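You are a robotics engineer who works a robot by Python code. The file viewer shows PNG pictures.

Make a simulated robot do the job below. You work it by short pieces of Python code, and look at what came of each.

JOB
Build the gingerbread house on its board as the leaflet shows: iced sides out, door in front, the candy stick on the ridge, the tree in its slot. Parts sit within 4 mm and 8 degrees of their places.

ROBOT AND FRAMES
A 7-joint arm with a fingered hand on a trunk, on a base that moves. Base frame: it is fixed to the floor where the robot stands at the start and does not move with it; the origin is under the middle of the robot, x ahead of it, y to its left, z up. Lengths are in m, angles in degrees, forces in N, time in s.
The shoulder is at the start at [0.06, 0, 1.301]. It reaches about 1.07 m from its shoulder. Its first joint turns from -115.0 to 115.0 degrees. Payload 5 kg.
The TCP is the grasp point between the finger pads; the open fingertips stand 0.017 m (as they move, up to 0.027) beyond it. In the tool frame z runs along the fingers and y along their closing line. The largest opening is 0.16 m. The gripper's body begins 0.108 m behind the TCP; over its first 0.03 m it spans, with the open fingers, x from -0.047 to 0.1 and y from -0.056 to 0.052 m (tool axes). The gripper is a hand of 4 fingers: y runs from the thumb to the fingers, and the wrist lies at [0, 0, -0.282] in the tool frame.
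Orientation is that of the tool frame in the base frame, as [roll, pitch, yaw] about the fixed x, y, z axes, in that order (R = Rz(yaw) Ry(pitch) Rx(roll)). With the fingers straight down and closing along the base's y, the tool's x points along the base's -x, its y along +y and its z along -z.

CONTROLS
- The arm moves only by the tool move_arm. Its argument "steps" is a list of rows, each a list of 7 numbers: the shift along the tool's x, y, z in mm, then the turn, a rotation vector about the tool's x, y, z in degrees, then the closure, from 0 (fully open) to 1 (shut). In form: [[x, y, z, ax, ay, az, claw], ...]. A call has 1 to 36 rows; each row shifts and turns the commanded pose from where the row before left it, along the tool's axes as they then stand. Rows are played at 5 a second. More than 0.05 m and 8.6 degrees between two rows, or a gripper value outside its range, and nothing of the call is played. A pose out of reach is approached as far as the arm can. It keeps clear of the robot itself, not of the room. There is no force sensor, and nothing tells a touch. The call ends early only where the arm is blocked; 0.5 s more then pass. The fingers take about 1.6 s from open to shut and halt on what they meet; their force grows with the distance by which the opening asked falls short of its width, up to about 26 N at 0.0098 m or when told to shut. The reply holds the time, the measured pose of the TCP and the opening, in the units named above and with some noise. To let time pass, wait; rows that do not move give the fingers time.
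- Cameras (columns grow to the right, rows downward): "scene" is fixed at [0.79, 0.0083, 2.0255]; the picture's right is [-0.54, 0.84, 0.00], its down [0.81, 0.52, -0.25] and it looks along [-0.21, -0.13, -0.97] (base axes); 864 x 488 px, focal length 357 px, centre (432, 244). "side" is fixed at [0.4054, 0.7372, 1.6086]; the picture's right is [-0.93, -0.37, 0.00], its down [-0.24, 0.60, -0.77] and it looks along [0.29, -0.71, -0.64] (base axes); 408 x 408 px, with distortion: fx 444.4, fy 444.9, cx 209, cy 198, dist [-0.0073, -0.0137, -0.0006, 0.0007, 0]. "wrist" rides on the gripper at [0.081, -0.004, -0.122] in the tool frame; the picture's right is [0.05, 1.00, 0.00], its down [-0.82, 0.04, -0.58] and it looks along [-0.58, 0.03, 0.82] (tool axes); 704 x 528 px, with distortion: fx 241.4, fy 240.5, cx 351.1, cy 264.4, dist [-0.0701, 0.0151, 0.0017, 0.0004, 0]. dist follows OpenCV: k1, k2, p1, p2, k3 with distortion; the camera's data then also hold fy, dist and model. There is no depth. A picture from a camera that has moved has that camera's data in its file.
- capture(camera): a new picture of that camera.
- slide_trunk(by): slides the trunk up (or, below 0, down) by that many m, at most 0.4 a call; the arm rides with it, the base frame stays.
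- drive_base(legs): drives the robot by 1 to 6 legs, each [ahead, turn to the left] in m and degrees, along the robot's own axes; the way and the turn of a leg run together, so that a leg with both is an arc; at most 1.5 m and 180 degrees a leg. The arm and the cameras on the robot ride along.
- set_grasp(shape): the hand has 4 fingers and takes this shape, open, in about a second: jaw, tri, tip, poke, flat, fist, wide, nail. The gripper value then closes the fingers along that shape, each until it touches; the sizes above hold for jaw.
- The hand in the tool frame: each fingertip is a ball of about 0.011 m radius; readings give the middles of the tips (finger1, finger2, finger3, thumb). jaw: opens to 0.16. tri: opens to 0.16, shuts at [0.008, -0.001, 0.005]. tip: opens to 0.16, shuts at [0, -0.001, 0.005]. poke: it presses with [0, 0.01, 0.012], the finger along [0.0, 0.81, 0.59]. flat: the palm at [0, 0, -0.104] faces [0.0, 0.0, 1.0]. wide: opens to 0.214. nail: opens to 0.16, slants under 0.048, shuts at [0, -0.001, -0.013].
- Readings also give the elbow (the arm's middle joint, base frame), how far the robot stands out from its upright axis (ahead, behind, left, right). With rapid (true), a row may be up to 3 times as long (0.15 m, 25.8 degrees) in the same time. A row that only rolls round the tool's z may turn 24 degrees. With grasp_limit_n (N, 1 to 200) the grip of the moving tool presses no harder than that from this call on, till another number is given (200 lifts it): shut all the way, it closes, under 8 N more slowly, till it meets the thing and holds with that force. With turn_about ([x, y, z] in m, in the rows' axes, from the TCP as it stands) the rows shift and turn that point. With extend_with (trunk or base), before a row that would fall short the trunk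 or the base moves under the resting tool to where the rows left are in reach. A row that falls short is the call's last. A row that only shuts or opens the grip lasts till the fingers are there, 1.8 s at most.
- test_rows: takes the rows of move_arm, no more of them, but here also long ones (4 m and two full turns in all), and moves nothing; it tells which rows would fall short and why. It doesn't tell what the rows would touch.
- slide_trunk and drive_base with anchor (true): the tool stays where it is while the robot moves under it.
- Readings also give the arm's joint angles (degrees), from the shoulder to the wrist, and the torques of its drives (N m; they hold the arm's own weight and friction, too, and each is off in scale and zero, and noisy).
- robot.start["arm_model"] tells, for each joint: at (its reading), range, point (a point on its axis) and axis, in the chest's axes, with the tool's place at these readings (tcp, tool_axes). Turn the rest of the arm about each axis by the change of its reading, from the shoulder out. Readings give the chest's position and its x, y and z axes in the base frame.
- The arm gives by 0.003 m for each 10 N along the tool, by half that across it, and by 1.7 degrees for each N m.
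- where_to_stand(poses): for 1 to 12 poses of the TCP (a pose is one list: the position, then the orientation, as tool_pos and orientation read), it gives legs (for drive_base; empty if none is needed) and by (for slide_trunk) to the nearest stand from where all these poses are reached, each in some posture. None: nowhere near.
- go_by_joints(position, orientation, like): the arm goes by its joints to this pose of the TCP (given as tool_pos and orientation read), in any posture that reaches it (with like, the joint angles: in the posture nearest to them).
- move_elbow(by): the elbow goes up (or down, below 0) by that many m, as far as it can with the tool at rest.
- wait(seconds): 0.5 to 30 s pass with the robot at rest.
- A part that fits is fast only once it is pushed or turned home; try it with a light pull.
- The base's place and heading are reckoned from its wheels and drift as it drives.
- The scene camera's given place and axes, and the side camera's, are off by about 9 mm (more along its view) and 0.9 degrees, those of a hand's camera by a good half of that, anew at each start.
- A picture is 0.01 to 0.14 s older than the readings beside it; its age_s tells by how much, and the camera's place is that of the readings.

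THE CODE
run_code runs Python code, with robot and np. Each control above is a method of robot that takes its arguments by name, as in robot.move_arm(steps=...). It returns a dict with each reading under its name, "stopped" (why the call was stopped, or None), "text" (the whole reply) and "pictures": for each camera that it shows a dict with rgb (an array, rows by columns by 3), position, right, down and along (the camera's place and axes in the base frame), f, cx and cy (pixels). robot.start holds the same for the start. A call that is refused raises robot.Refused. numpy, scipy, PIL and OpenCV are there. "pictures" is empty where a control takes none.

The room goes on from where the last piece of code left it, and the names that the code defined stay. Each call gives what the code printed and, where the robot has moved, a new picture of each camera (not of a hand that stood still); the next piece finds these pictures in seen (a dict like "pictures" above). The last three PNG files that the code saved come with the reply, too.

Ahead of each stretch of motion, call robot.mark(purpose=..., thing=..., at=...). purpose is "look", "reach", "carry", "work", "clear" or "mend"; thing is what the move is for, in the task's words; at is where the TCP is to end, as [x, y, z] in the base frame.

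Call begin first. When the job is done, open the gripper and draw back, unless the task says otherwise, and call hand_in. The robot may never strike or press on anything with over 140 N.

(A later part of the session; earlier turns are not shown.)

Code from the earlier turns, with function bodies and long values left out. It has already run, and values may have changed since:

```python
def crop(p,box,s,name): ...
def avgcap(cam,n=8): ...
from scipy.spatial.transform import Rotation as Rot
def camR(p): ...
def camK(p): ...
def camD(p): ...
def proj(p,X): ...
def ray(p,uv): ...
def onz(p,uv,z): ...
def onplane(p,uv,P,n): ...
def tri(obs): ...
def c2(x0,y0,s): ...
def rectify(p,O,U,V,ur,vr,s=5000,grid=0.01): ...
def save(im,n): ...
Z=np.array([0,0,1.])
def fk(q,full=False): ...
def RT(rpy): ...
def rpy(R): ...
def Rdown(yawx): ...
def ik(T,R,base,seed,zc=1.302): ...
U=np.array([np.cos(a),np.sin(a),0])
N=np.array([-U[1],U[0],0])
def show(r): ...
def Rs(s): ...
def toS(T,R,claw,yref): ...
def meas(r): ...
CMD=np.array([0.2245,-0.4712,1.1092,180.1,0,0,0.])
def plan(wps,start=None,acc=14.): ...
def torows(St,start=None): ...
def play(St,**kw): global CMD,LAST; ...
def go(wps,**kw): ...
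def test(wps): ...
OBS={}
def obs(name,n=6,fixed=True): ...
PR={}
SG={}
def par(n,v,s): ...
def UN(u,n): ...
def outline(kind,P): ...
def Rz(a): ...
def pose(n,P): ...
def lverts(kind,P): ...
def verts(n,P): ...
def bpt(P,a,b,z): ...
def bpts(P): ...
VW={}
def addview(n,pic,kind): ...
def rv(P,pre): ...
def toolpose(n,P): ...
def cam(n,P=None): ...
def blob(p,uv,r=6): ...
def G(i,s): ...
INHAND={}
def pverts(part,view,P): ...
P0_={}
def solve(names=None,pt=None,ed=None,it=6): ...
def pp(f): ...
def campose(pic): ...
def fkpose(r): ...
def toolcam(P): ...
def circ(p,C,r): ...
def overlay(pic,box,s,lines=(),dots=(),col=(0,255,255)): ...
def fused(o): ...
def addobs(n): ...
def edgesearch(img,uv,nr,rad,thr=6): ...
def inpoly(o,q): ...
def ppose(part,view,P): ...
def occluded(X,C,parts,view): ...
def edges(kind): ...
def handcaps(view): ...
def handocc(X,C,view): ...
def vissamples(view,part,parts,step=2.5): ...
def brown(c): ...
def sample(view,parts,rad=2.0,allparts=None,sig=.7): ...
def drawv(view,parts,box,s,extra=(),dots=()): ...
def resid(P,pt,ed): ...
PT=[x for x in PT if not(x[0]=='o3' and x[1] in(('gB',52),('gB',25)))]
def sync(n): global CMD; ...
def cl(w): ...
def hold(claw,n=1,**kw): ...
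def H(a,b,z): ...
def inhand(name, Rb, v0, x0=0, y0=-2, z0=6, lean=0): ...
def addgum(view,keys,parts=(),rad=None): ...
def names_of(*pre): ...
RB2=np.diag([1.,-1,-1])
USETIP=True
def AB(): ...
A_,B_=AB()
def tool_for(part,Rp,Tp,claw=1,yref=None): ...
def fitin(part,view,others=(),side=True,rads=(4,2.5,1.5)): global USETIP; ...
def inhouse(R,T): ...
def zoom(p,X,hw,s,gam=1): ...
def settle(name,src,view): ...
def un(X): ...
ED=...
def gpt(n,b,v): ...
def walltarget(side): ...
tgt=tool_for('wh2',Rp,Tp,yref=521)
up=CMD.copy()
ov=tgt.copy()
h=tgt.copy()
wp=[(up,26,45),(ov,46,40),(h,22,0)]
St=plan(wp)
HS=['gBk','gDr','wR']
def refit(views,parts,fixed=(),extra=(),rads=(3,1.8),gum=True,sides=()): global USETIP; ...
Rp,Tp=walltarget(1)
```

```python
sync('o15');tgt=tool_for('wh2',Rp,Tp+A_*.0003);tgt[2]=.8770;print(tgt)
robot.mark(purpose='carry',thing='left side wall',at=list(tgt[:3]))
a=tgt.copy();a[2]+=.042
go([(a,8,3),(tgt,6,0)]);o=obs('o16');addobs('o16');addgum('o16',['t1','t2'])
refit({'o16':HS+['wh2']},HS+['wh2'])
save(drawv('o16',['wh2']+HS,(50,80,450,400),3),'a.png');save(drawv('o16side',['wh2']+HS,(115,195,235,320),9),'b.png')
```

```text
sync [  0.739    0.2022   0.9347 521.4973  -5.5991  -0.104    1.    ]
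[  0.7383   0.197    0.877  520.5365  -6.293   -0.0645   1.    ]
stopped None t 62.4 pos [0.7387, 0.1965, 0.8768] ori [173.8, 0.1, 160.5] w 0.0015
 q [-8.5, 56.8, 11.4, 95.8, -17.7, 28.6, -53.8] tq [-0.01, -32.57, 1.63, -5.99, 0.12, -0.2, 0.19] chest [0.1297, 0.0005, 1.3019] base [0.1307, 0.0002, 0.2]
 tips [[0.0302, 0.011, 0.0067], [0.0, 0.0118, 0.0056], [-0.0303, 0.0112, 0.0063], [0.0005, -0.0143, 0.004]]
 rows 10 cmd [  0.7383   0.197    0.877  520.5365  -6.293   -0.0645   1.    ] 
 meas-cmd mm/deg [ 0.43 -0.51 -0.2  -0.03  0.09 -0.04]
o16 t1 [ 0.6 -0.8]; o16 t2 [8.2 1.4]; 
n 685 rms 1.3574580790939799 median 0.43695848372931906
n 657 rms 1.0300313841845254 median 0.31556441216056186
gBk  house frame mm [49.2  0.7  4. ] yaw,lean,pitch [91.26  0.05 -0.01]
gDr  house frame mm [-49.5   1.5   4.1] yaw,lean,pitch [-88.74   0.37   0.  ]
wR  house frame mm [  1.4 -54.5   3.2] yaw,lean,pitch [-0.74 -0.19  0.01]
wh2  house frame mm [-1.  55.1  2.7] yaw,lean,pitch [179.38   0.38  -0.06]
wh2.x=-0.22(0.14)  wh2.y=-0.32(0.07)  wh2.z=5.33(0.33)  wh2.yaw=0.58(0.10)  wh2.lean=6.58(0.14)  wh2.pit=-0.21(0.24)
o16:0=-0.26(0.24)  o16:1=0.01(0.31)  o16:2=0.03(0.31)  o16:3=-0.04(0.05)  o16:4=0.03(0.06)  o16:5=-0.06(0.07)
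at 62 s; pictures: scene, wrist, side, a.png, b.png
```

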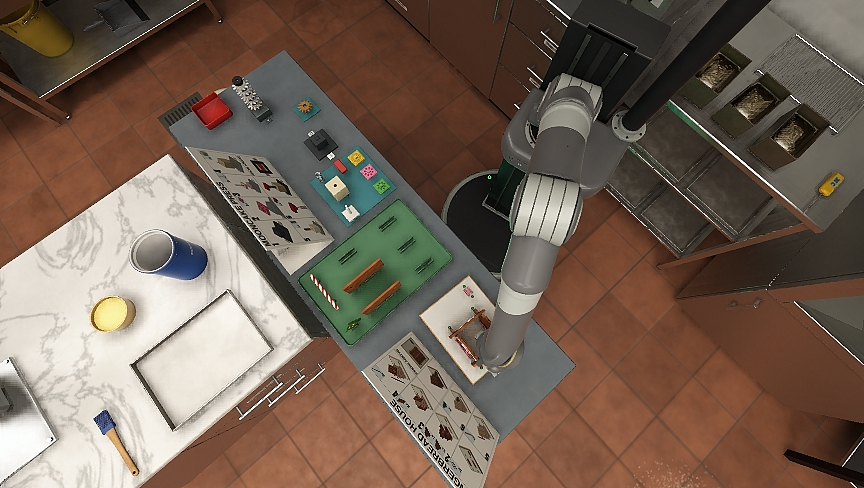

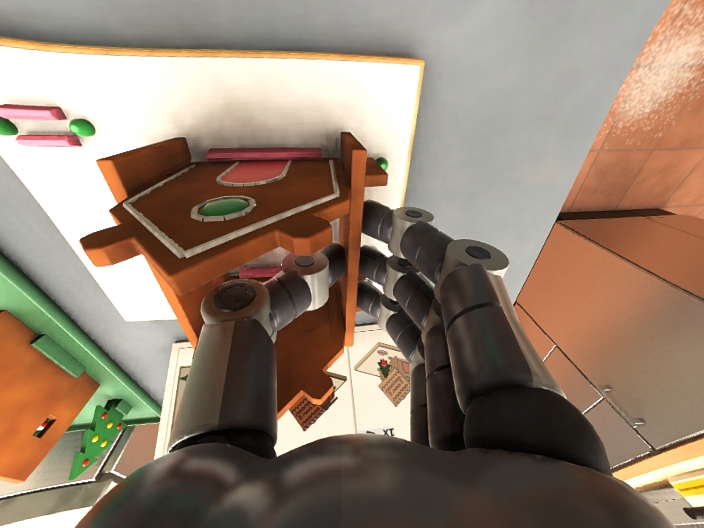

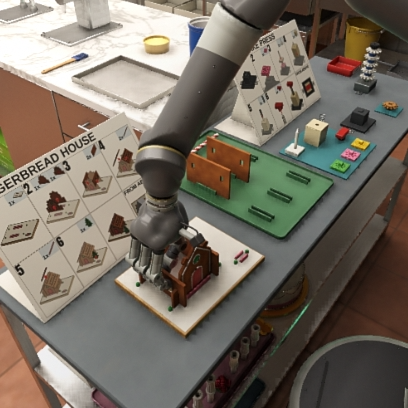

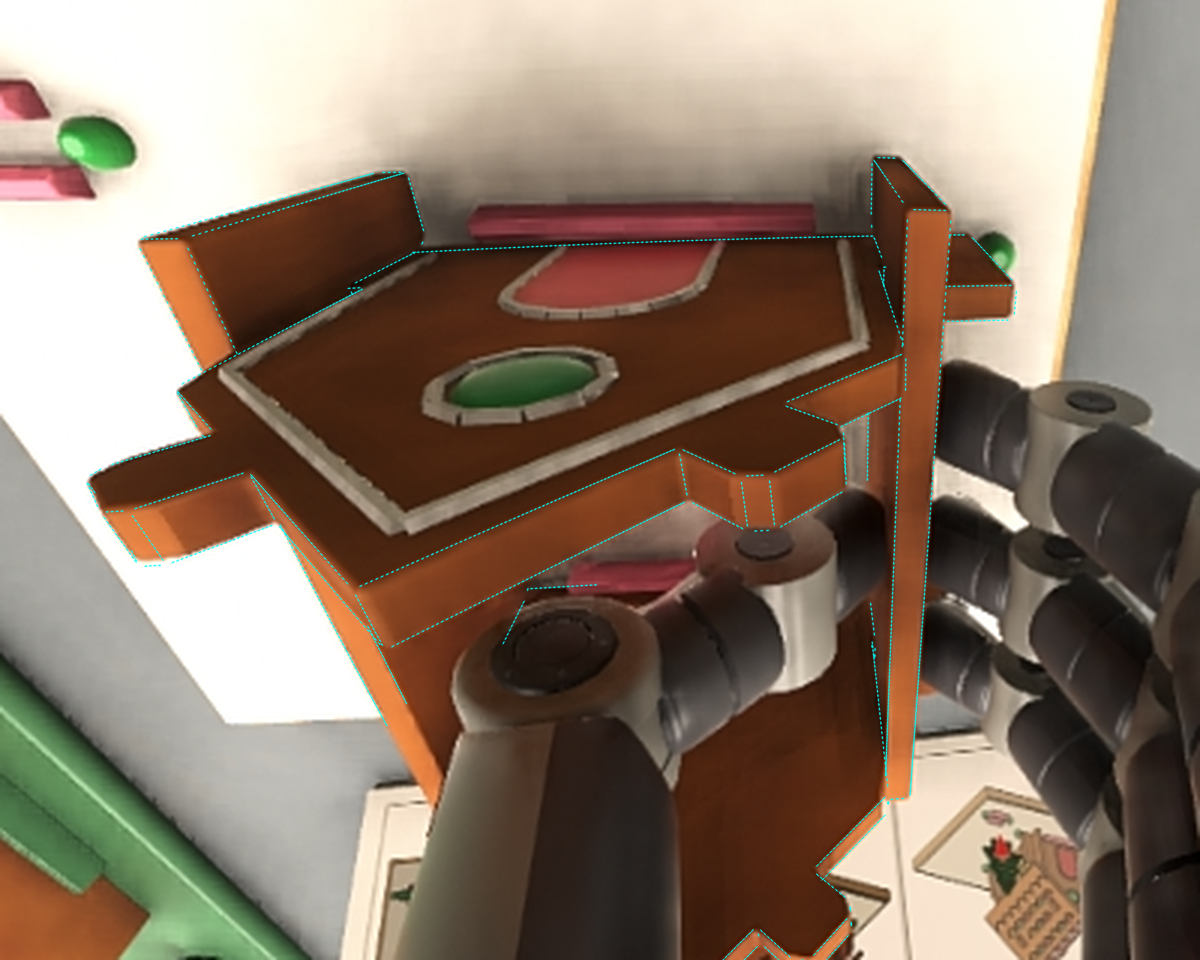

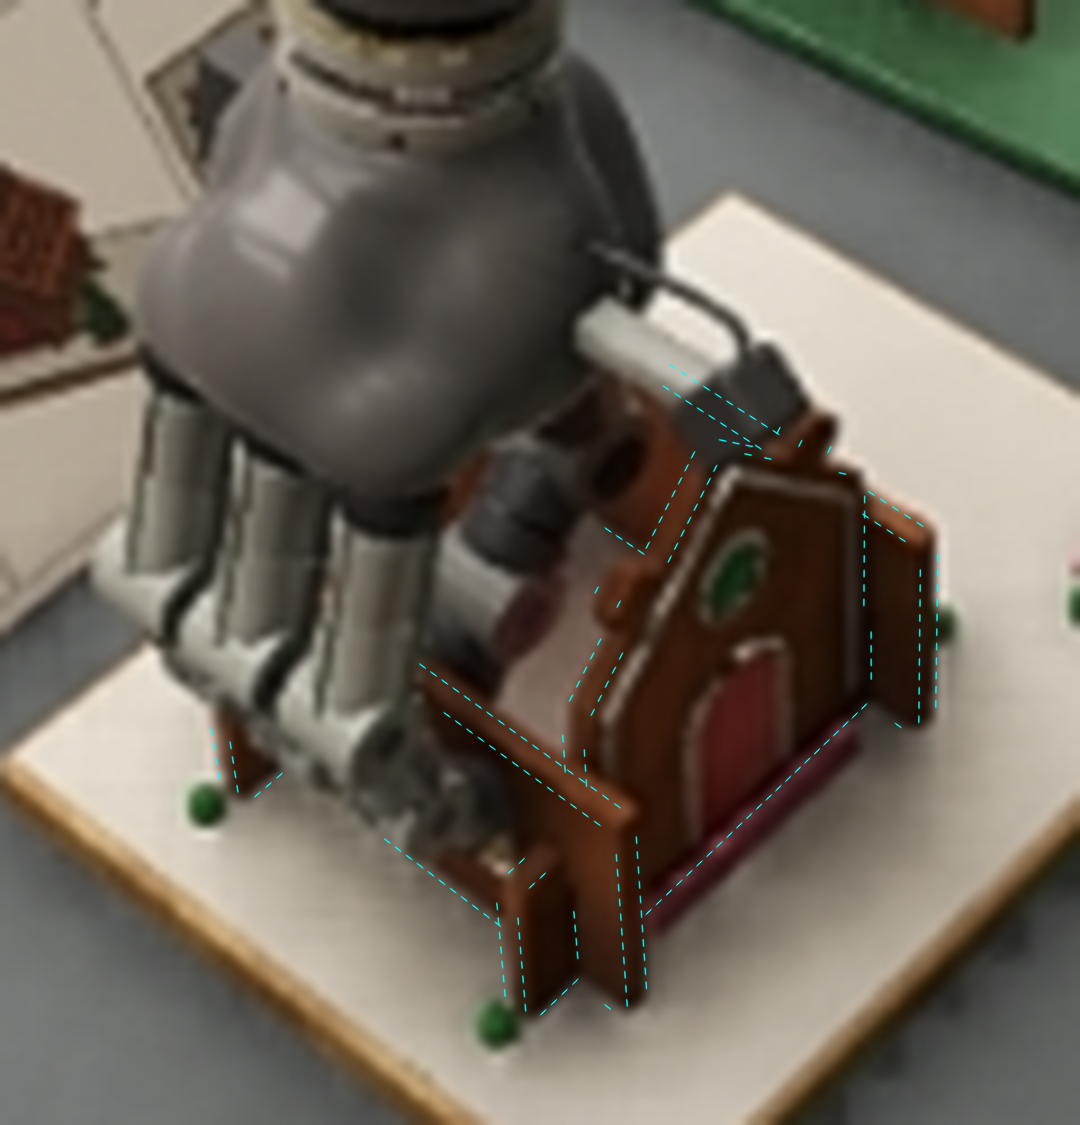

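```python
tc=toolcam(PR)
def tipov(n): return overlay(OBS[n]['w'],(270,185,440,325),5,[circ(tc,t,.013 if i==3 else .011) for i,t in enumerate(OBS[n]['r']['fingertips'])])
save(np.vstack([np.hstack([tipov('o5'),tipov('o7')]),np.hstack([tipov('o11'),tipov('o12')])]),'a.png')
caps={'open':{'t3':(196,258.5),'t2':(188.5,306.5),'f3':(525,227.5),'f2':(551,270)},'half':{'t3':(252,261),'t2':(183,308.5),'f3':(476.5,220.5),'f2':(539.5,266)},'shut':{'t3':(300.5,260.5),'t2':(229,296),'f3':(411,213),'f2':(476,251)}}
tips={'open':((-91.7,4.3),(89.8,6)),'half':((-47.5,4.6),(47.5,6.1)),'shut':((-15,4.2),(10,6.5))}
for x in(.011,.013,.015,.017):
    print('cap x',x)
    for k,c in caps.items():
        P={j:onplane(tc,uv,[x+(.03 if j[0]=='f' else 0),0,0],np.array([1.,0,0]))[0][1:]*1000 for j,uv in c.items()}
        print('  ',k,{j:np.round(v) for j,v in P.items()},'distal',[round(np.linalg.norm(P[j]-t),1) for j,t in zip(('t3','f3'),tips[k])],'mid',[round(np.linalg.norm(P[a]-P[b]),1) for a,b in(('t3','t2'),('f3','f2'))])
```

```text
cap x 0.011
   open {'t3': array([-87., -15.]), 't2': array([-71., -52.]), 'f3': array([ 85., -19.]), 'f2': array([ 72., -56.])} distal [np.float64(19.9), np.float64(25.6)] mid [np.float64(40.3), np.float64(39.0)]
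   half {'t3': array([-55., -15.]), 't2': array([-73., -53.]), 'f3': array([ 62., -14.]), 'f2': array([ 69., -54.])} distal [np.float64(21.3), np.float64(24.9)] mid [np.float64(41.8), np.float64(40.1)]
   shut {'t3': array([-29., -13.]), 't2': array([-56., -44.]), 'f3': array([ 29., -10.]), 'f2': array([ 48., -45.])} distal [np.float64(21.8), np.float64(24.9)] mid [np.float64(41.7), np.float64(40.1)]
cap x 0.013
   open {'t3': array([-85., -18.]), 't2': array([-69., -54.]), 'f3': array([ 81., -24.]), 'f2': array([ 69., -59.])} distal [np.float64(23.2), np.float64(31.0)] mid [np.float64(39.2), np.float64(37.4)]
   half {'t3': array([-54., -18.]), 't2': array([-71., -55.]), 'f3': array([ 59., -19.]), 'f2': array([ 66., -57.])} distal [np.float64(23.7), np.float64(27.6)] mid [np.float64(40.7), np.float64(38.4)]
   shut {'t3': array([-28., -16.]), 't2': array([-55., -46.]), 'f3': array([ 28., -15.]), 'f2': array([ 46., -48.])} distal [np.float64(23.8), np.float64(27.4)] mid [np.float64(40.6), np.float64(38.4)]
cap x 0.015
   open {'t3': array([-83., -21.]), 't2': array([-67., -56.]), 'f3': array([ 77., -28.]), 'f2': array([ 66., -62.])} distal [np.float64(26.6), np.float64(36.5)] mid [np.float64(38.2), np.float64(35.7)]
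   half {'t3': array([-52., -21.]), 't2': array([-69., -57.]), 'f3': array([ 56., -24.]), 'f2': array([ 63., -60.])} distal [np.float64(26.1), np.float64(31.2)] mid [np.float64(39.6), np.float64(36.6)]
   shut {'t3': array([-27., -19.]), 't2': array([-53., -48.]), 'f3': array([ 26., -20.]), 'f2': array([ 43., -52.])} distal [np.float64(26.0), np.float64(30.6)] mid [np.float64(39.5), np.float64(36.7)]
cap x 0.017
   open {'t3': array([-81., -24.]), 't2': array([-66., -58.]), 'f3': array([ 74., -33.]), 'f2': array([ 62., -65.])} distal [np.float64(30.1), np.float64(42.1)] mid [np.float64(37.1), np.float64(34.0)]
   half {'t3': array([-51., -24.]), 't2': array([-67., -59.]), 'f3': array([ 53., -29.]), 'f2': array([ 60., -63.])} distal [np.float64(28.8), np.float64(35.2)] mid [np.float64(38.5), np.float64(34.9)]
   shut {'t3': array([-27., -22.]), 't2': array([-52., -50.]), 'f3': array([ 25., -24.]), 'f2': array([ 41., -55.])} distal [np.float64(28.4), np.float64(34.3)] mid [np.float64(38.4), np.float64(34.9)]
at 62 s; pictures: a.png
```

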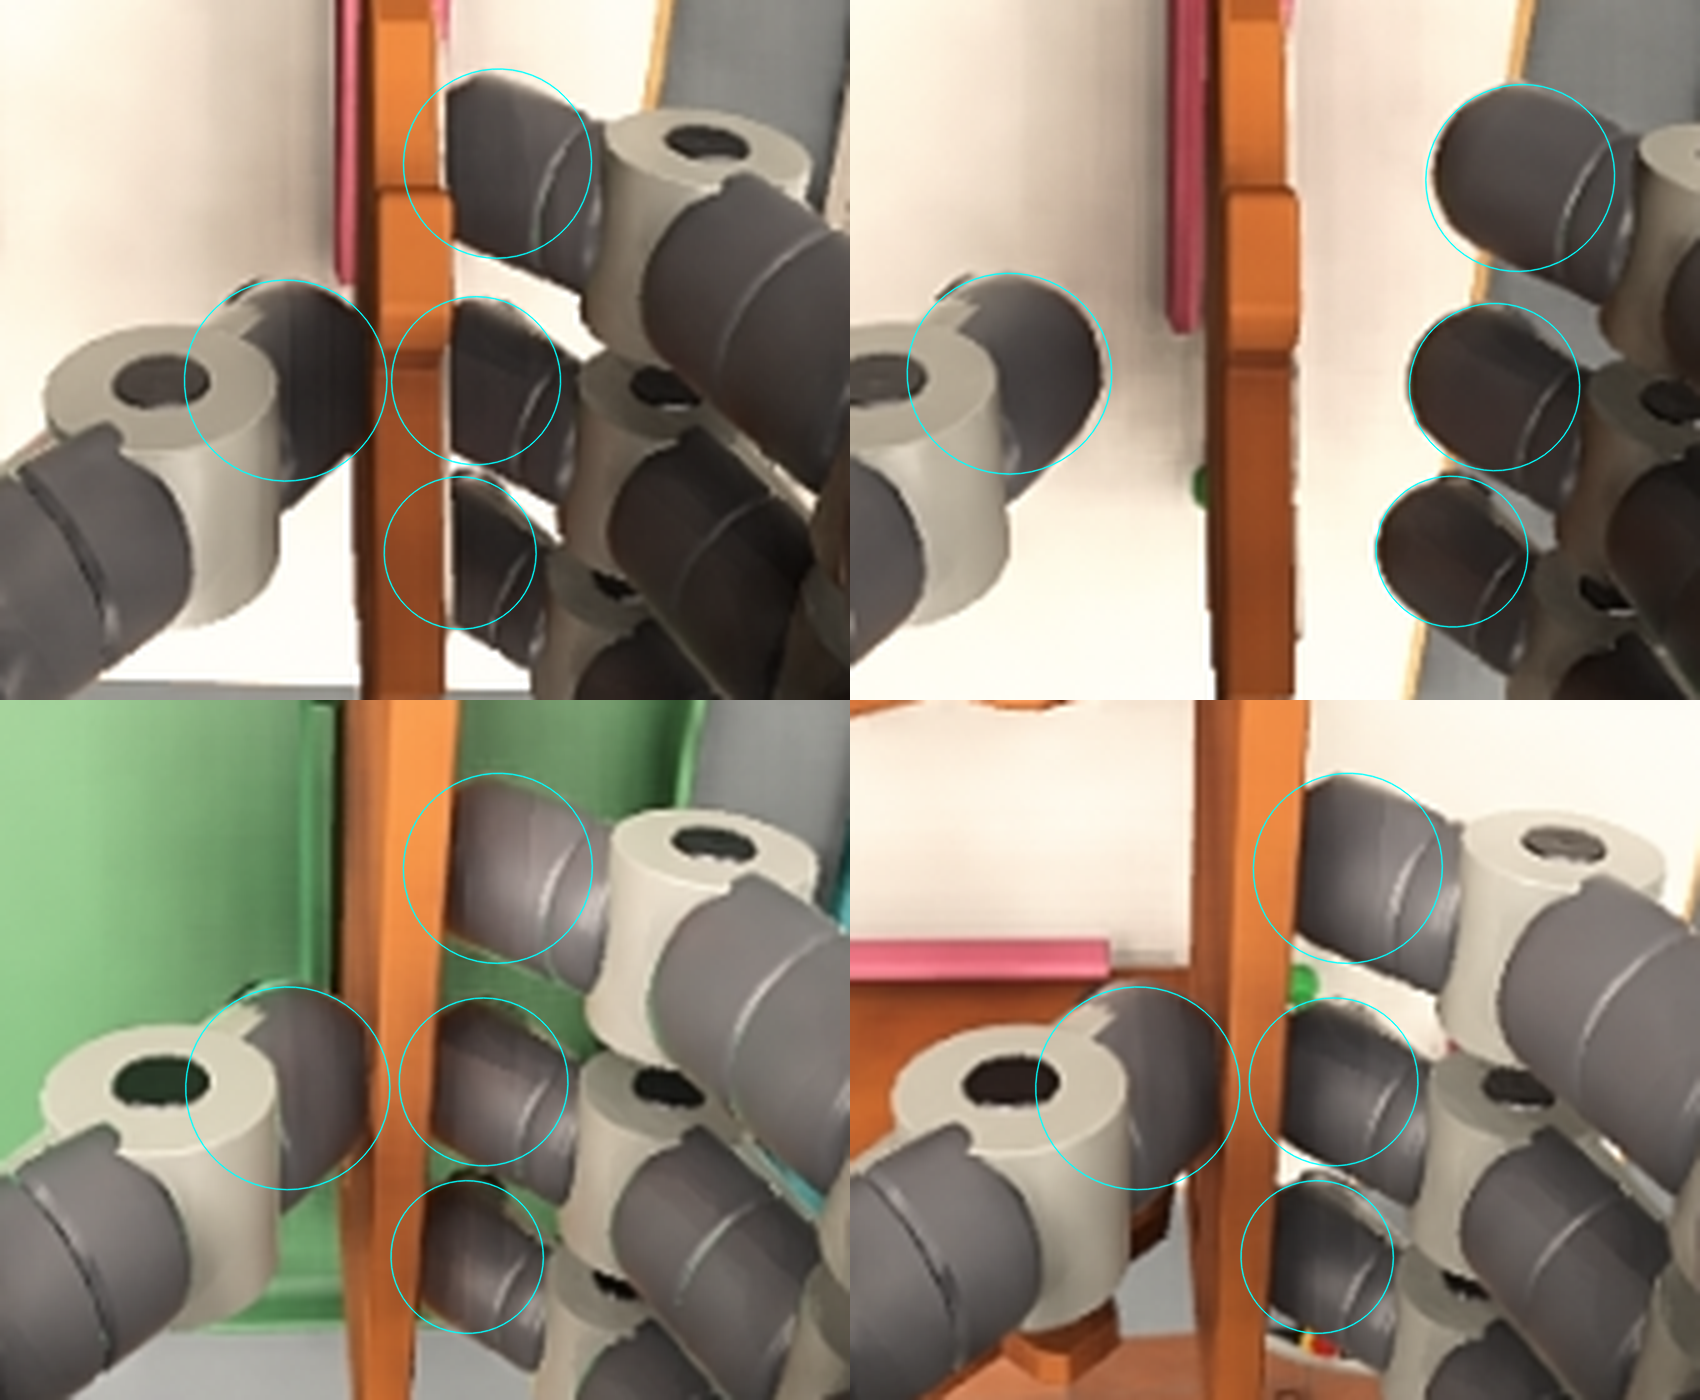

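```python
settle('wL','wh2','o16');sync('o16');HS=['gBk','gDr','wR','wL']
for k,v,s in(('dz',3.6,.7),('lean',0,.5),('pit',0,.05)):PR['wL.'+k]=P0_['wL.'+k]=v;SG['wL.'+k]=s
PT=[x for x in PT if not(x[0]=='o16' and x[1]=='t2')]
USETIP=False
for rad in(4,2):
    e=sample('o14',['rA','rB'],rad,['rA','rB','wh2'])+sample('o15',['rA'],rad,['rA','rB','wh2'])+[x for x in ED if x['part'] in('rA','rB')]
    solve(names_of('rA.','rB.','o14:')+['rl','rh','ru1','ru2','rv1','rv2'],[],e+sample('o14',['wh2'],rad,['wh2'])[:0],3)
USETIP=True
pp(lambda k:k.startswith(('rA.','rB.','o14:')) or k in['rl','rh','ru1','ru2','rv1','rv2'])
robot.mark(purpose='clear',thing='left side wall',at=[0.738,0.197,1.0])
a=CMD.copy();a[6]=cl(14);b=a.copy();b[6]=cl(32)
inhand('rh1',RB2,77,y0=-1.3,z0=6,lean=5.5)
g=tool_for('rh1',*pose('rA',PR),claw=cl(26),yref=344);print(g)
up=b.copy();up[2]=1.005;up[6]=cl(36)
ov=g.copy();ov[2]=.985;ov[6]=cl(36)
wp=[(up,26,25),(ov,47,35),(g,22,0)];St=plan(wp,start=b);print(np.round([np.r_[un(s[:3]),s[3]] for s in St]))
```

```text
sync [  0.738    0.197    0.8765 520.4367  -6.2041  -0.092    1.    ]
n 1436 rms 0.7902037319300603 median 0.2884941223233676
n 1425 rms 0.6209222155210479 median 0.2663357882269507
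rl=75.83(0.06)  rh=99.60(0.09)  ru1=44.52(0.08)  ru2=55.21(0.08)  rv1=50.55(0.11)  rv2=69.58(0.11)  rA.x=786.35(0.08)  rA.y=-182.64(0.10)  rA.dz=0.03(0.05)  rA.yaw=-15.70(0.05)  rA.lean=0.18(0.08)  rA.pit=0.00(0.04)  rB.x=760.16(0.07)  rB.y=-273.73(0.11)  rB.dz=-0.01(0.05)  rB.yaw=-15.65(0.05)  rB.lean=0.12(0.08)  rB.pit=0.04(0.03)  o14:0=-0.43(0.17)  o14:1=-0.26(0.17)  o14:2=-0.59(0.21)  o14:3=-0.09(0.05)  o14:4=-0.04(0.05)  o14:5=0.03(0.05)
[  0.7861  -0.1836   0.886  344.3048  -5.3225  -0.0038   0.8375]
[[ 654.  394.  886.  520.]
 [ 654.  394.  909.  520.]
 [ 654.  394.  935.  520.]
 [ 654.  394.  961.  520.]
 [ 654.  394.  987.  520.]
 [ 659.  383. 1004.  515.]
 [ 666.  366. 1003.  507.]
 [ 673.  350. 1002.  498.]
 [ 681.  333. 1002.  490.]
 [ 688.  316. 1001.  482.]
 [ 695.  300. 1000.  473.]
 [ 702.  283.  999.  465.]
 [ 709.  266.  998.  457.]
 [ 717.  250.  997.  448.]
 [ 724.  233.  996.  440.]
 [ 731.  216.  995.  432.]
 [ 738.  200.  994.  423.]
 [ 745.  183.  993.  415.]
 [ 752.  166.  992.  407.]
 [ 760.  150.  991.  398.]
 [ 767.  133.  990.  390.]
 [ 774.  116.  989.  382.]
 [ 781.  100.  988.  373.]
 [ 788.   83.  987.  365.]
 [ 796.   66.  986.  357.]
 [ 802.   50.  984.  349.]
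 [ 806.   42.  960.  344.]
 [ 806.   42.  937.  344.]
 [ 806.   42.  915.  344.]
 [ 806.   42.  895.  344.]
 [ 806.   42.  886.  344.]]
at 62 s; pictures: none, as the robot has not moved
```

```python
play(np.array([a,b,b]))
robot.mark(purpose='reach',thing='left roof panel',at=list(g[:3]))
c=g.copy();c[6]=1
play(np.vstack([St,c]));o=obs('o17');addobs('o17')
fitin('rh1','o17',['rB'],rads=(3,2))
save(drawv('o17',['rh1','rB'],(150,0,704,450),2.5),'a.png')
refit({'o17side':HS,'o17scene':HS},HS,rads=(2,1.5))
save(drawv('o17side',HS,(125,205,235,320),9),'b.png')
```

```text
stopped None t 64.3 pos [0.7385, 0.1963, 0.8768] ori [173.8, 0.1, 160.5] w 0.0312
 q [-8.4, 56.7, 11.4, 95.8, -17.7, 28.6, -53.8] tq [-0.41, -33.08, 2.66, -6.28, 0.05, -0.06, 0.14] chest [0.1299, 0.0005, 1.3019] base [0.1307, 0.0002, 0.2]
 tips [[0.0293, 0.027, 0.0062], [-0.0001, 0.0254, 0.0053], [-0.0298, 0.0266, 0.0063], [-0.0003, -0.0286, 0.0036]]
 rows 3 cmd [  0.738    0.197    0.8765 520.4367  -6.2041  -0.092    0.8   ] 
 meas-cmd mm/deg [ 0.5  -0.71  0.29  0.07  0.   -0.01]
stopped None t 72.4 pos [0.7878, -0.1847, 0.8839] ori [174.6, 0.2, -15.5] w 0.0021
 q [-6.5, 66.5, -32.5, 82.0, 24.1, 49.7, 55.3] tq [-0.34, -34.42, -7.37, -6.4, -0.1, -0.13, 0.22] chest [0.1299, 0.0004, 1.3026] base [0.1307, 0.0002, 0.2]
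 tips [[0.0301, 0.0091, 0.0084], [-0.0001, 0.0098, 0.0057], [-0.0298, 0.0102, 0.0071], [0.0004, -0.0149, 0.0043]]
 rows 32 cmd [  0.7861  -0.1836   0.886  344.3048  -5.3225  -0.0038   1.    ] 
 meas-cmd mm/deg [ 1.7  -1.11 -2.07  0.21 -0.08 -0.2 ]
n 214 rms 0.9872579499404418 median 0.3124069265074456
n 214 rms 0.7118512579622205 median 0.2743114806366207
rh1.x=-1.11(0.15)  rh1.y=-1.73(0.05)  rh1.z=5.19(0.37)  rh1.yaw=-0.27(0.06)  rh1.lean=5.89(0.08)  rh1.pit=0.69(0.18)
n 297 rms 0.4712497287403102 median 0.15331919926119966
n 293 rms 0.39492761087933775 median 0.13835721897773734
gBk  house frame mm [49.6  0.1  3.8] yaw,lean,pitch [90.75 -0.11 -0.  ]
gDr  house frame mm [-49.9   1.4   3.6] yaw,lean,pitch [-89.     0.09   0.  ]
wR  house frame mm [  0.7 -55.3   3.5] yaw,lean,pitch [-0.45  0.04 -0.  ]
wL  house frame mm [-1.3 54.   3.7] yaw,lean,pitch [179.31  -0.08  -0.  ]
at 72 s; pictures: scene, wrist, side, a.png, b.png
```

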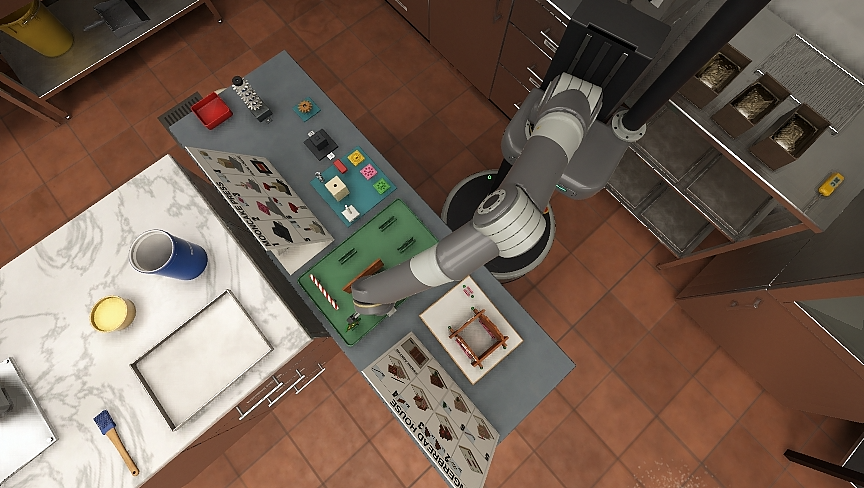

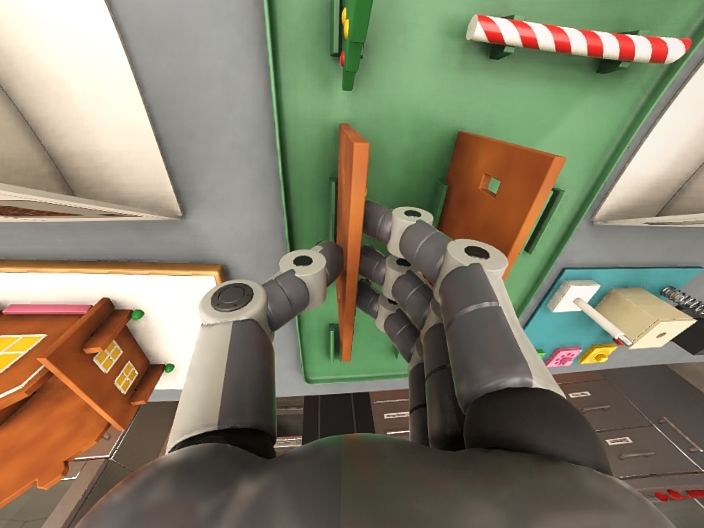

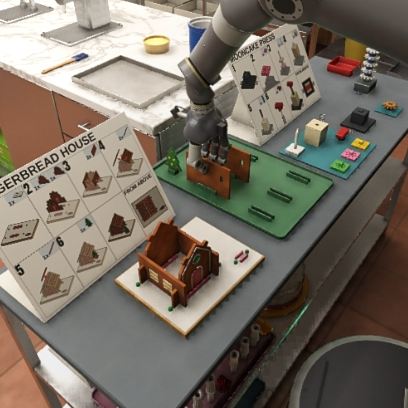

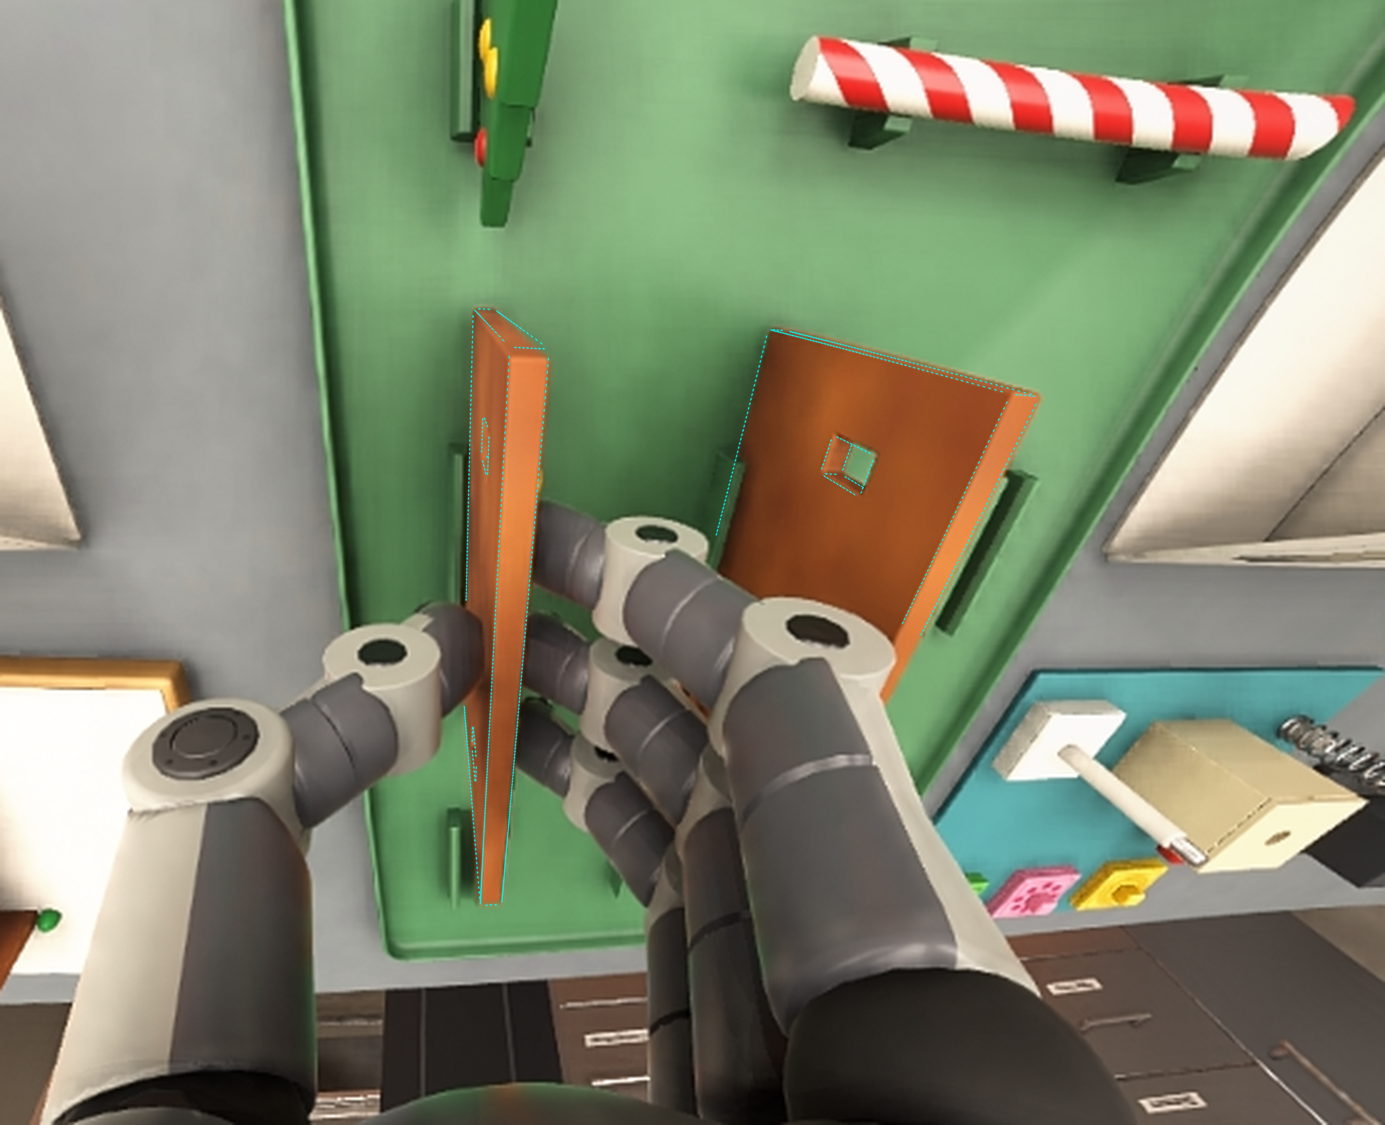

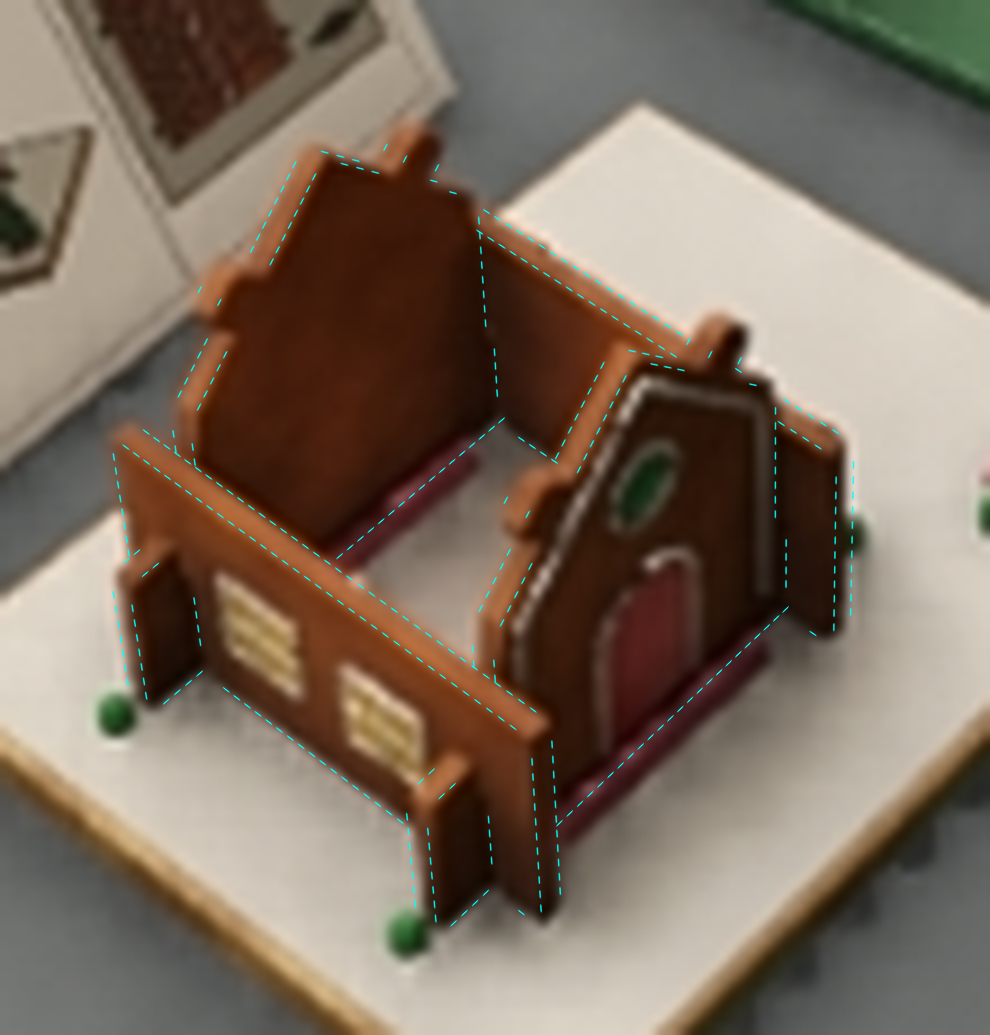

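```python
from scipy.spatial import cKDTree
def cloud(kind,step=2.5):
    o=outline(kind,PR);lo=o[0].min(0);hi=o[0].max(0);g=np.stack(np.meshgrid(np.arange(lo[0]+.3,hi[0],step),np.arange(lo[1]+.3,hi[1],step)),-1).reshape(-1,2);g=g[inpoly(o,g)]
    e=np.vstack([a+(b-a)*np.linspace(0,1,max(2,int(np.linalg.norm(b-a)/1.2)))[:,None] for L in o for a,b in zip(L,np.roll(L,-1,0))])
    return np.vstack([np.c_[g[:,0],np.full(len(g),s*3.5),g[:,1]] for s in(-1,1)]+[np.c_[e[:,0],np.full(len(e),s*3.5),e[:,1]] for s in(-1,0,1)])/1000
def wcloud(n): R,T=pose(n,PR);return cloud(n[0])@R.T+T
def UNZ(u,n,z): return (np.multiply.outer(u,U)+np.multiply.outer(n,N)+np.multiply.outer(z,Z))/1000
def leaf(n0,n1):
    f,n=np.meshgrid(np.linspace(0,1,60),np.arange(n0,n1,6.));f=f.ravel();return UNZ(805+148*f,n.ravel(),800+262*f)
def obst(parts,extra={}):
    d={n:wcloud(n) for n in parts};d['leaflet']=leaf(183,640);d['moon']=leaf(-690,-235)
    zz=np.arange(803,890,2.);d['pin']=UNZ(zz*0+704,zz*0-271,zz);d.update(extra);return {k:cKDTree(v) for k,v in d.items()}
uu,zz=np.meshgrid(np.arange(-32,33,2.),np.arange(0,89,2.));k=abs(uu)<=(89-zz)*.45;TREE=UNZ(936+uu[k],41+0*uu[k],803+zz[k])
def handpts(w):
    f=np.clip(w/160,0,1);I=lambda a,b,c:np.interp(f,[.03,.45,1],[a,b,c]);L=[]
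    for x,sg in((.03,1),(0,1),(-.03,1),(0,-1)):
        th=sg<0;tip=np.array([x,sg*(w/2000+(.013 if th else .011)),.004 if th else .006])
        j3=np.array([x,sg*I(.029,.060,.085),I(-.014,-.016,-.019)]);j2=np.array([x,sg*I(.055 if th else .047,.070,.071),I(-.046,-.055,-.055)]);kn=np.array([x,sg*.036,-.112])
        for a,b,r0,r1 in((tip,j3,.013 if th else .011,.0145 if th else .0125),(j3,j2,.0145 if th else .0125,.017 if th else .0145),(j2,kn,.017 if th else .0145,.018 if th else .015)):
            for t in np.linspace(0,1,6):L.append(np.r_[a+(b-a)*t,r0+(r1-r0)*t])
    for x in(-.02,.02):
        for y in(-.028,0,.024):L.append([x,y,-.135,.029])
    for z in np.arange(-.16,-.33,-.02):L.append([0,0,z,.058])
    for z in(-.122,-.135):L.append([.085,-.004,z,.018])
    return np.array(L)
def clear(St,OB,held=None,sub=3,start=None):
    S=np.vstack([CMD if start is None else start,St]);S=np.stack([np.interp(np.arange(0,len(S)-1+1e-9,1/sub),np.arange(len(S)),S[:,k]) for k in range(7)],1);res={}
    if held is not None:
        if isinstance(held,str): Ri,Ti=INHAND[held](PR);hc=cloud(held[0],5)[::2]@Ri.T+Ti
        else: hc=held
    for i,s in enumerate(S):
        R=Rs(s);hp=handpts(max(160*(1-s[6]),3));X=hp[:,:3]@R.T+s[:3]
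        D={('hand',k):(t.query(X)[0]-hp[:,3]).min() for k,t in OB.items()};D[('hand','table')]=(X[:,2]-hp[:,3]).min()-.803
        if held is not None:
            Y=hc@R.T+s[:3];D.update({('held',k):t.query(Y,distance_upper_bound=.06)[0].min() for k,t in OB.items()})
        for k,v in D.items():
            if v<res.get(k,(9,0))[0]:res[k]=(v,i/sub)
    print('; '.join('%s-%s %.1f @%.1f'%(k[0],k[1],v[0]*1000,v[1]) for k,v in res.items() if v[0]<.04),' of',len(St))
def rooftarget(side,s0=1.2):
    sl=np.array([50.1*side,-50.3]);sl/=np.linalg.norm(sl);tb=np.array([0,PR['gp']])+sl*39.6
    p1,p2=gpt('gBk',*tb),gpt('gDr',*tb);u=(p2-p1)*side;print('tab span',np.linalg.norm(u));u[2]=0
    R=Rz(np.degrees(np.arctan2(u[1],u[0])))@Rot.from_euler('x',-45,degrees=True).as_matrix()
    return R,(p1+p2)/2+R@np.array([0,-PR['t']/2,39.6-s0-PR['rh']])/1000
sync('o17');Rp,Tp=rooftarget(1);inhouse(Rp,Tp);out=-Rp[:,1]
tgt=tool_for('rh1',Rp,Tp,yref=521);print(tgt)
up=CMD.copy();up[2]=1.0
ov=tgt.copy();ov[:3]+=out*.06+Z*.055
h=tgt.copy();h[:3]+=out*.026
m=up+(ov-up)*.6;m[2]=1.065
wp=[(up,26,45),(m,47,60),(ov,47,35),(h,22,0)];St=plan(wp);print(np.round([np.r_[un(s[:3]),s[3:6]] for s in St]))
OB=obst(HS+['rB'],{'tree':TREE});clear(St,OB,'rh1');clear([tgt],OB,None,start=h);print(robot.test_rows(steps=torows(St[:36]))['text'])
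```

```text
sync [  0.7879  -0.1847   0.8852 344.4563  -5.4597  -0.1953   1.    ]
tab span 0.09959491217171376
  house frame mm [-0.1 74.2 68.9] yaw,lean,pitch [179.26 -45.     0.  ]
[  0.7252   0.1609   0.9414 521.201  -50.8938   0.4375   1.    ]
[[ 808.   41.  895.  344.   -5.   -0.]
 [ 808.   41.  918.  344.   -5.   -0.]
 [ 808.   41.  944.  344.   -5.   -0.]
 [ 808.   42.  971.  345.   -6.   -0.]
 [ 804.   51. 1001.  349.   -7.   -0.]
 [ 797.   67. 1008.  357.   -9.   -0.]
 [ 790.   83. 1013.  365.  -11.   -0.]
 [ 783.  100. 1018.  373.  -13.   -0.]
 [ 776.  116. 1023.  382.  -15.   -0.]
 [ 769.  132. 1028.  390.  -17.   -0.]
 [ 762.  149. 1033.  398.  -19.   -0.]
 [ 755.  165. 1038.  406.  -21.    0.]
 [ 748.  181. 1043.  414.  -23.    0.]
 [ 741.  198. 1048.  422.  -25.    0.]
 [ 734.  214. 1052.  430.  -27.    0.]
 [ 727.  230. 1058.  438.  -30.    0.]
 [ 720.  247. 1062.  446.  -32.    0.]
 [ 712.  263. 1063.  454.  -34.    0.]
 [ 706.  280. 1060.  463.  -36.    0.]
 [ 698.  296. 1058.  471.  -38.    0.]
 [ 691.  312. 1054.  479.  -40.    0.]
 [ 684.  329. 1052.  487.  -42.    0.]
 [ 677.  345. 1048.  495.  -44.    0.]
 [ 670.  361. 1046.  503.  -46.    0.]
 [ 663.  378. 1042.  511.  -48.    0.]
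 [ 657.  391. 1036.  518.  -50.    0.]
 [ 654.  389. 1009.  521.  -51.    0.]
 [ 654.  383.  988.  521.  -51.    0.]
 [ 653.  377.  968.  521.  -51.    0.]
 [ 653.  374.  960.  521.  -51.    0.]]
hand-gBk 26.5 @30.0; hand-gDr 25.6 @30.0; held-tree 22.0 @0.0; held-gBk 13.7 @30.0; held-gDr 13.8 @30.0; held-wL 31.4 @30.0  of 30
hand-gBk 9.8 @1.0; hand-gDr 8.3 @1.0; hand-wR 24.5 @1.0  of 1
every row is in reach
fingertips at the last pose, as now bent (base frame): [[0.706, 0.199, 0.964], [0.734, 0.189, 0.965], [0.763, 0.18, 0.964], [0.729, 0.173, 0.946]]
at 72 s; pictures: scene, wrist, side
```

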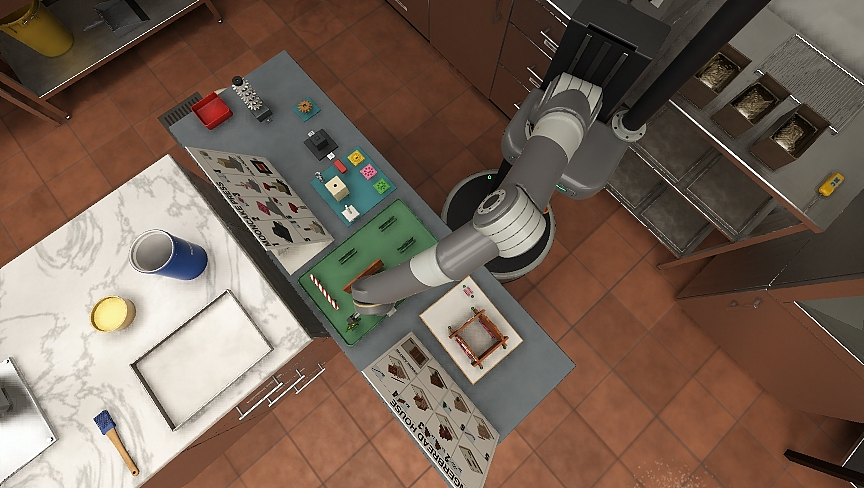

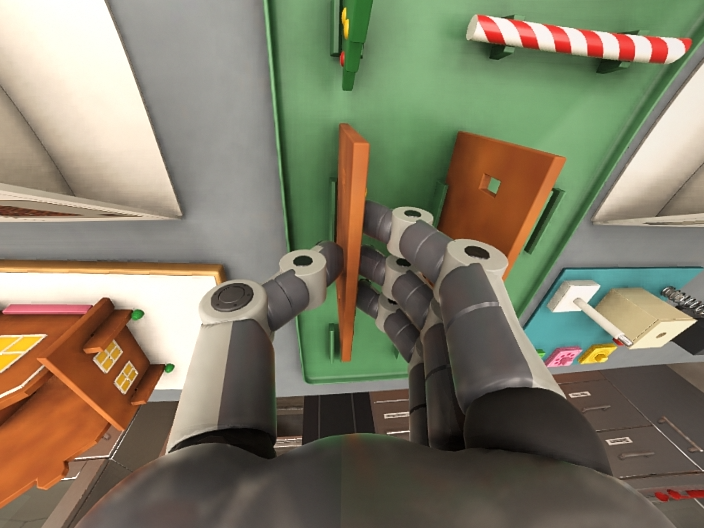

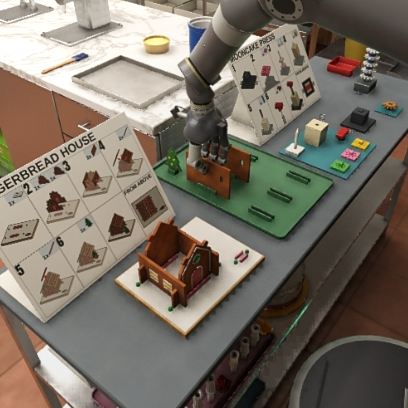

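```python
robot.mark(purpose='carry',thing='left roof panel',at=list(tgt[:3]))
play(St);o=obs('o18');addobs('o18')
fitin('rh1','o18',HS,rads=(8,4,2.5,1.5));inhouse(*ppose('rh1','o18',PR))
save(drawv('o18',['rh1']+HS,(100,50,500,400),3),'a.png');save(drawv('o18side',['rh1']+HS,(115,185,245,320),9),'b.png')
```

```text
stopped None t 79.0 pos [0.7303, 0.1805, 0.9605] ori [128.7, -0.2, 161.6] w 0.0021
 q [24.1, 56.0, 23.3, 112.3, -91.4, -37.5, 31.6] tq [-1.0, -28.87, 5.52, -4.17, 0.25, -1.33, 0.2] chest [0.13, 0.0004, 1.3018] base [0.1307, 0.0002, 0.2]
 tips [[0.0301, 0.0091, 0.0084], [-0.0001, 0.0098, 0.0057], [-0.0298, 0.0102, 0.0071], [0.0004, -0.0149, 0.0043]]
 rows 30 cmd [  0.7312   0.1782   0.9597 521.201  -50.8938   0.4375   1.    ] 
 meas-cmd mm/deg [-0.92  2.26  0.75  0.15 -0.41 -0.12]
n 267 rms 2.415077756684798 median 0.5502083454049811
n 269 rms 1.279386301020678 median 0.45631724670674284
n 270 rms 0.7598361990215325 median 0.4147058387260173
n 268 rms 0.6022900914959745 median 0.38246195814307304
rh1.x=-2.29(0.10)  rh1.y=-1.44(0.05)  rh1.z=3.43(0.26)  rh1.yaw=-0.23(0.06)  rh1.lean=7.80(0.08)  rh1.pit=-0.32(0.13)
  house frame mm [-2.1 91.7 87.5] yaw,lean,pitch [179.42 -43.53  -0.91]
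at 79 s; pictures: scene, wrist, side, a.png, b.png
```

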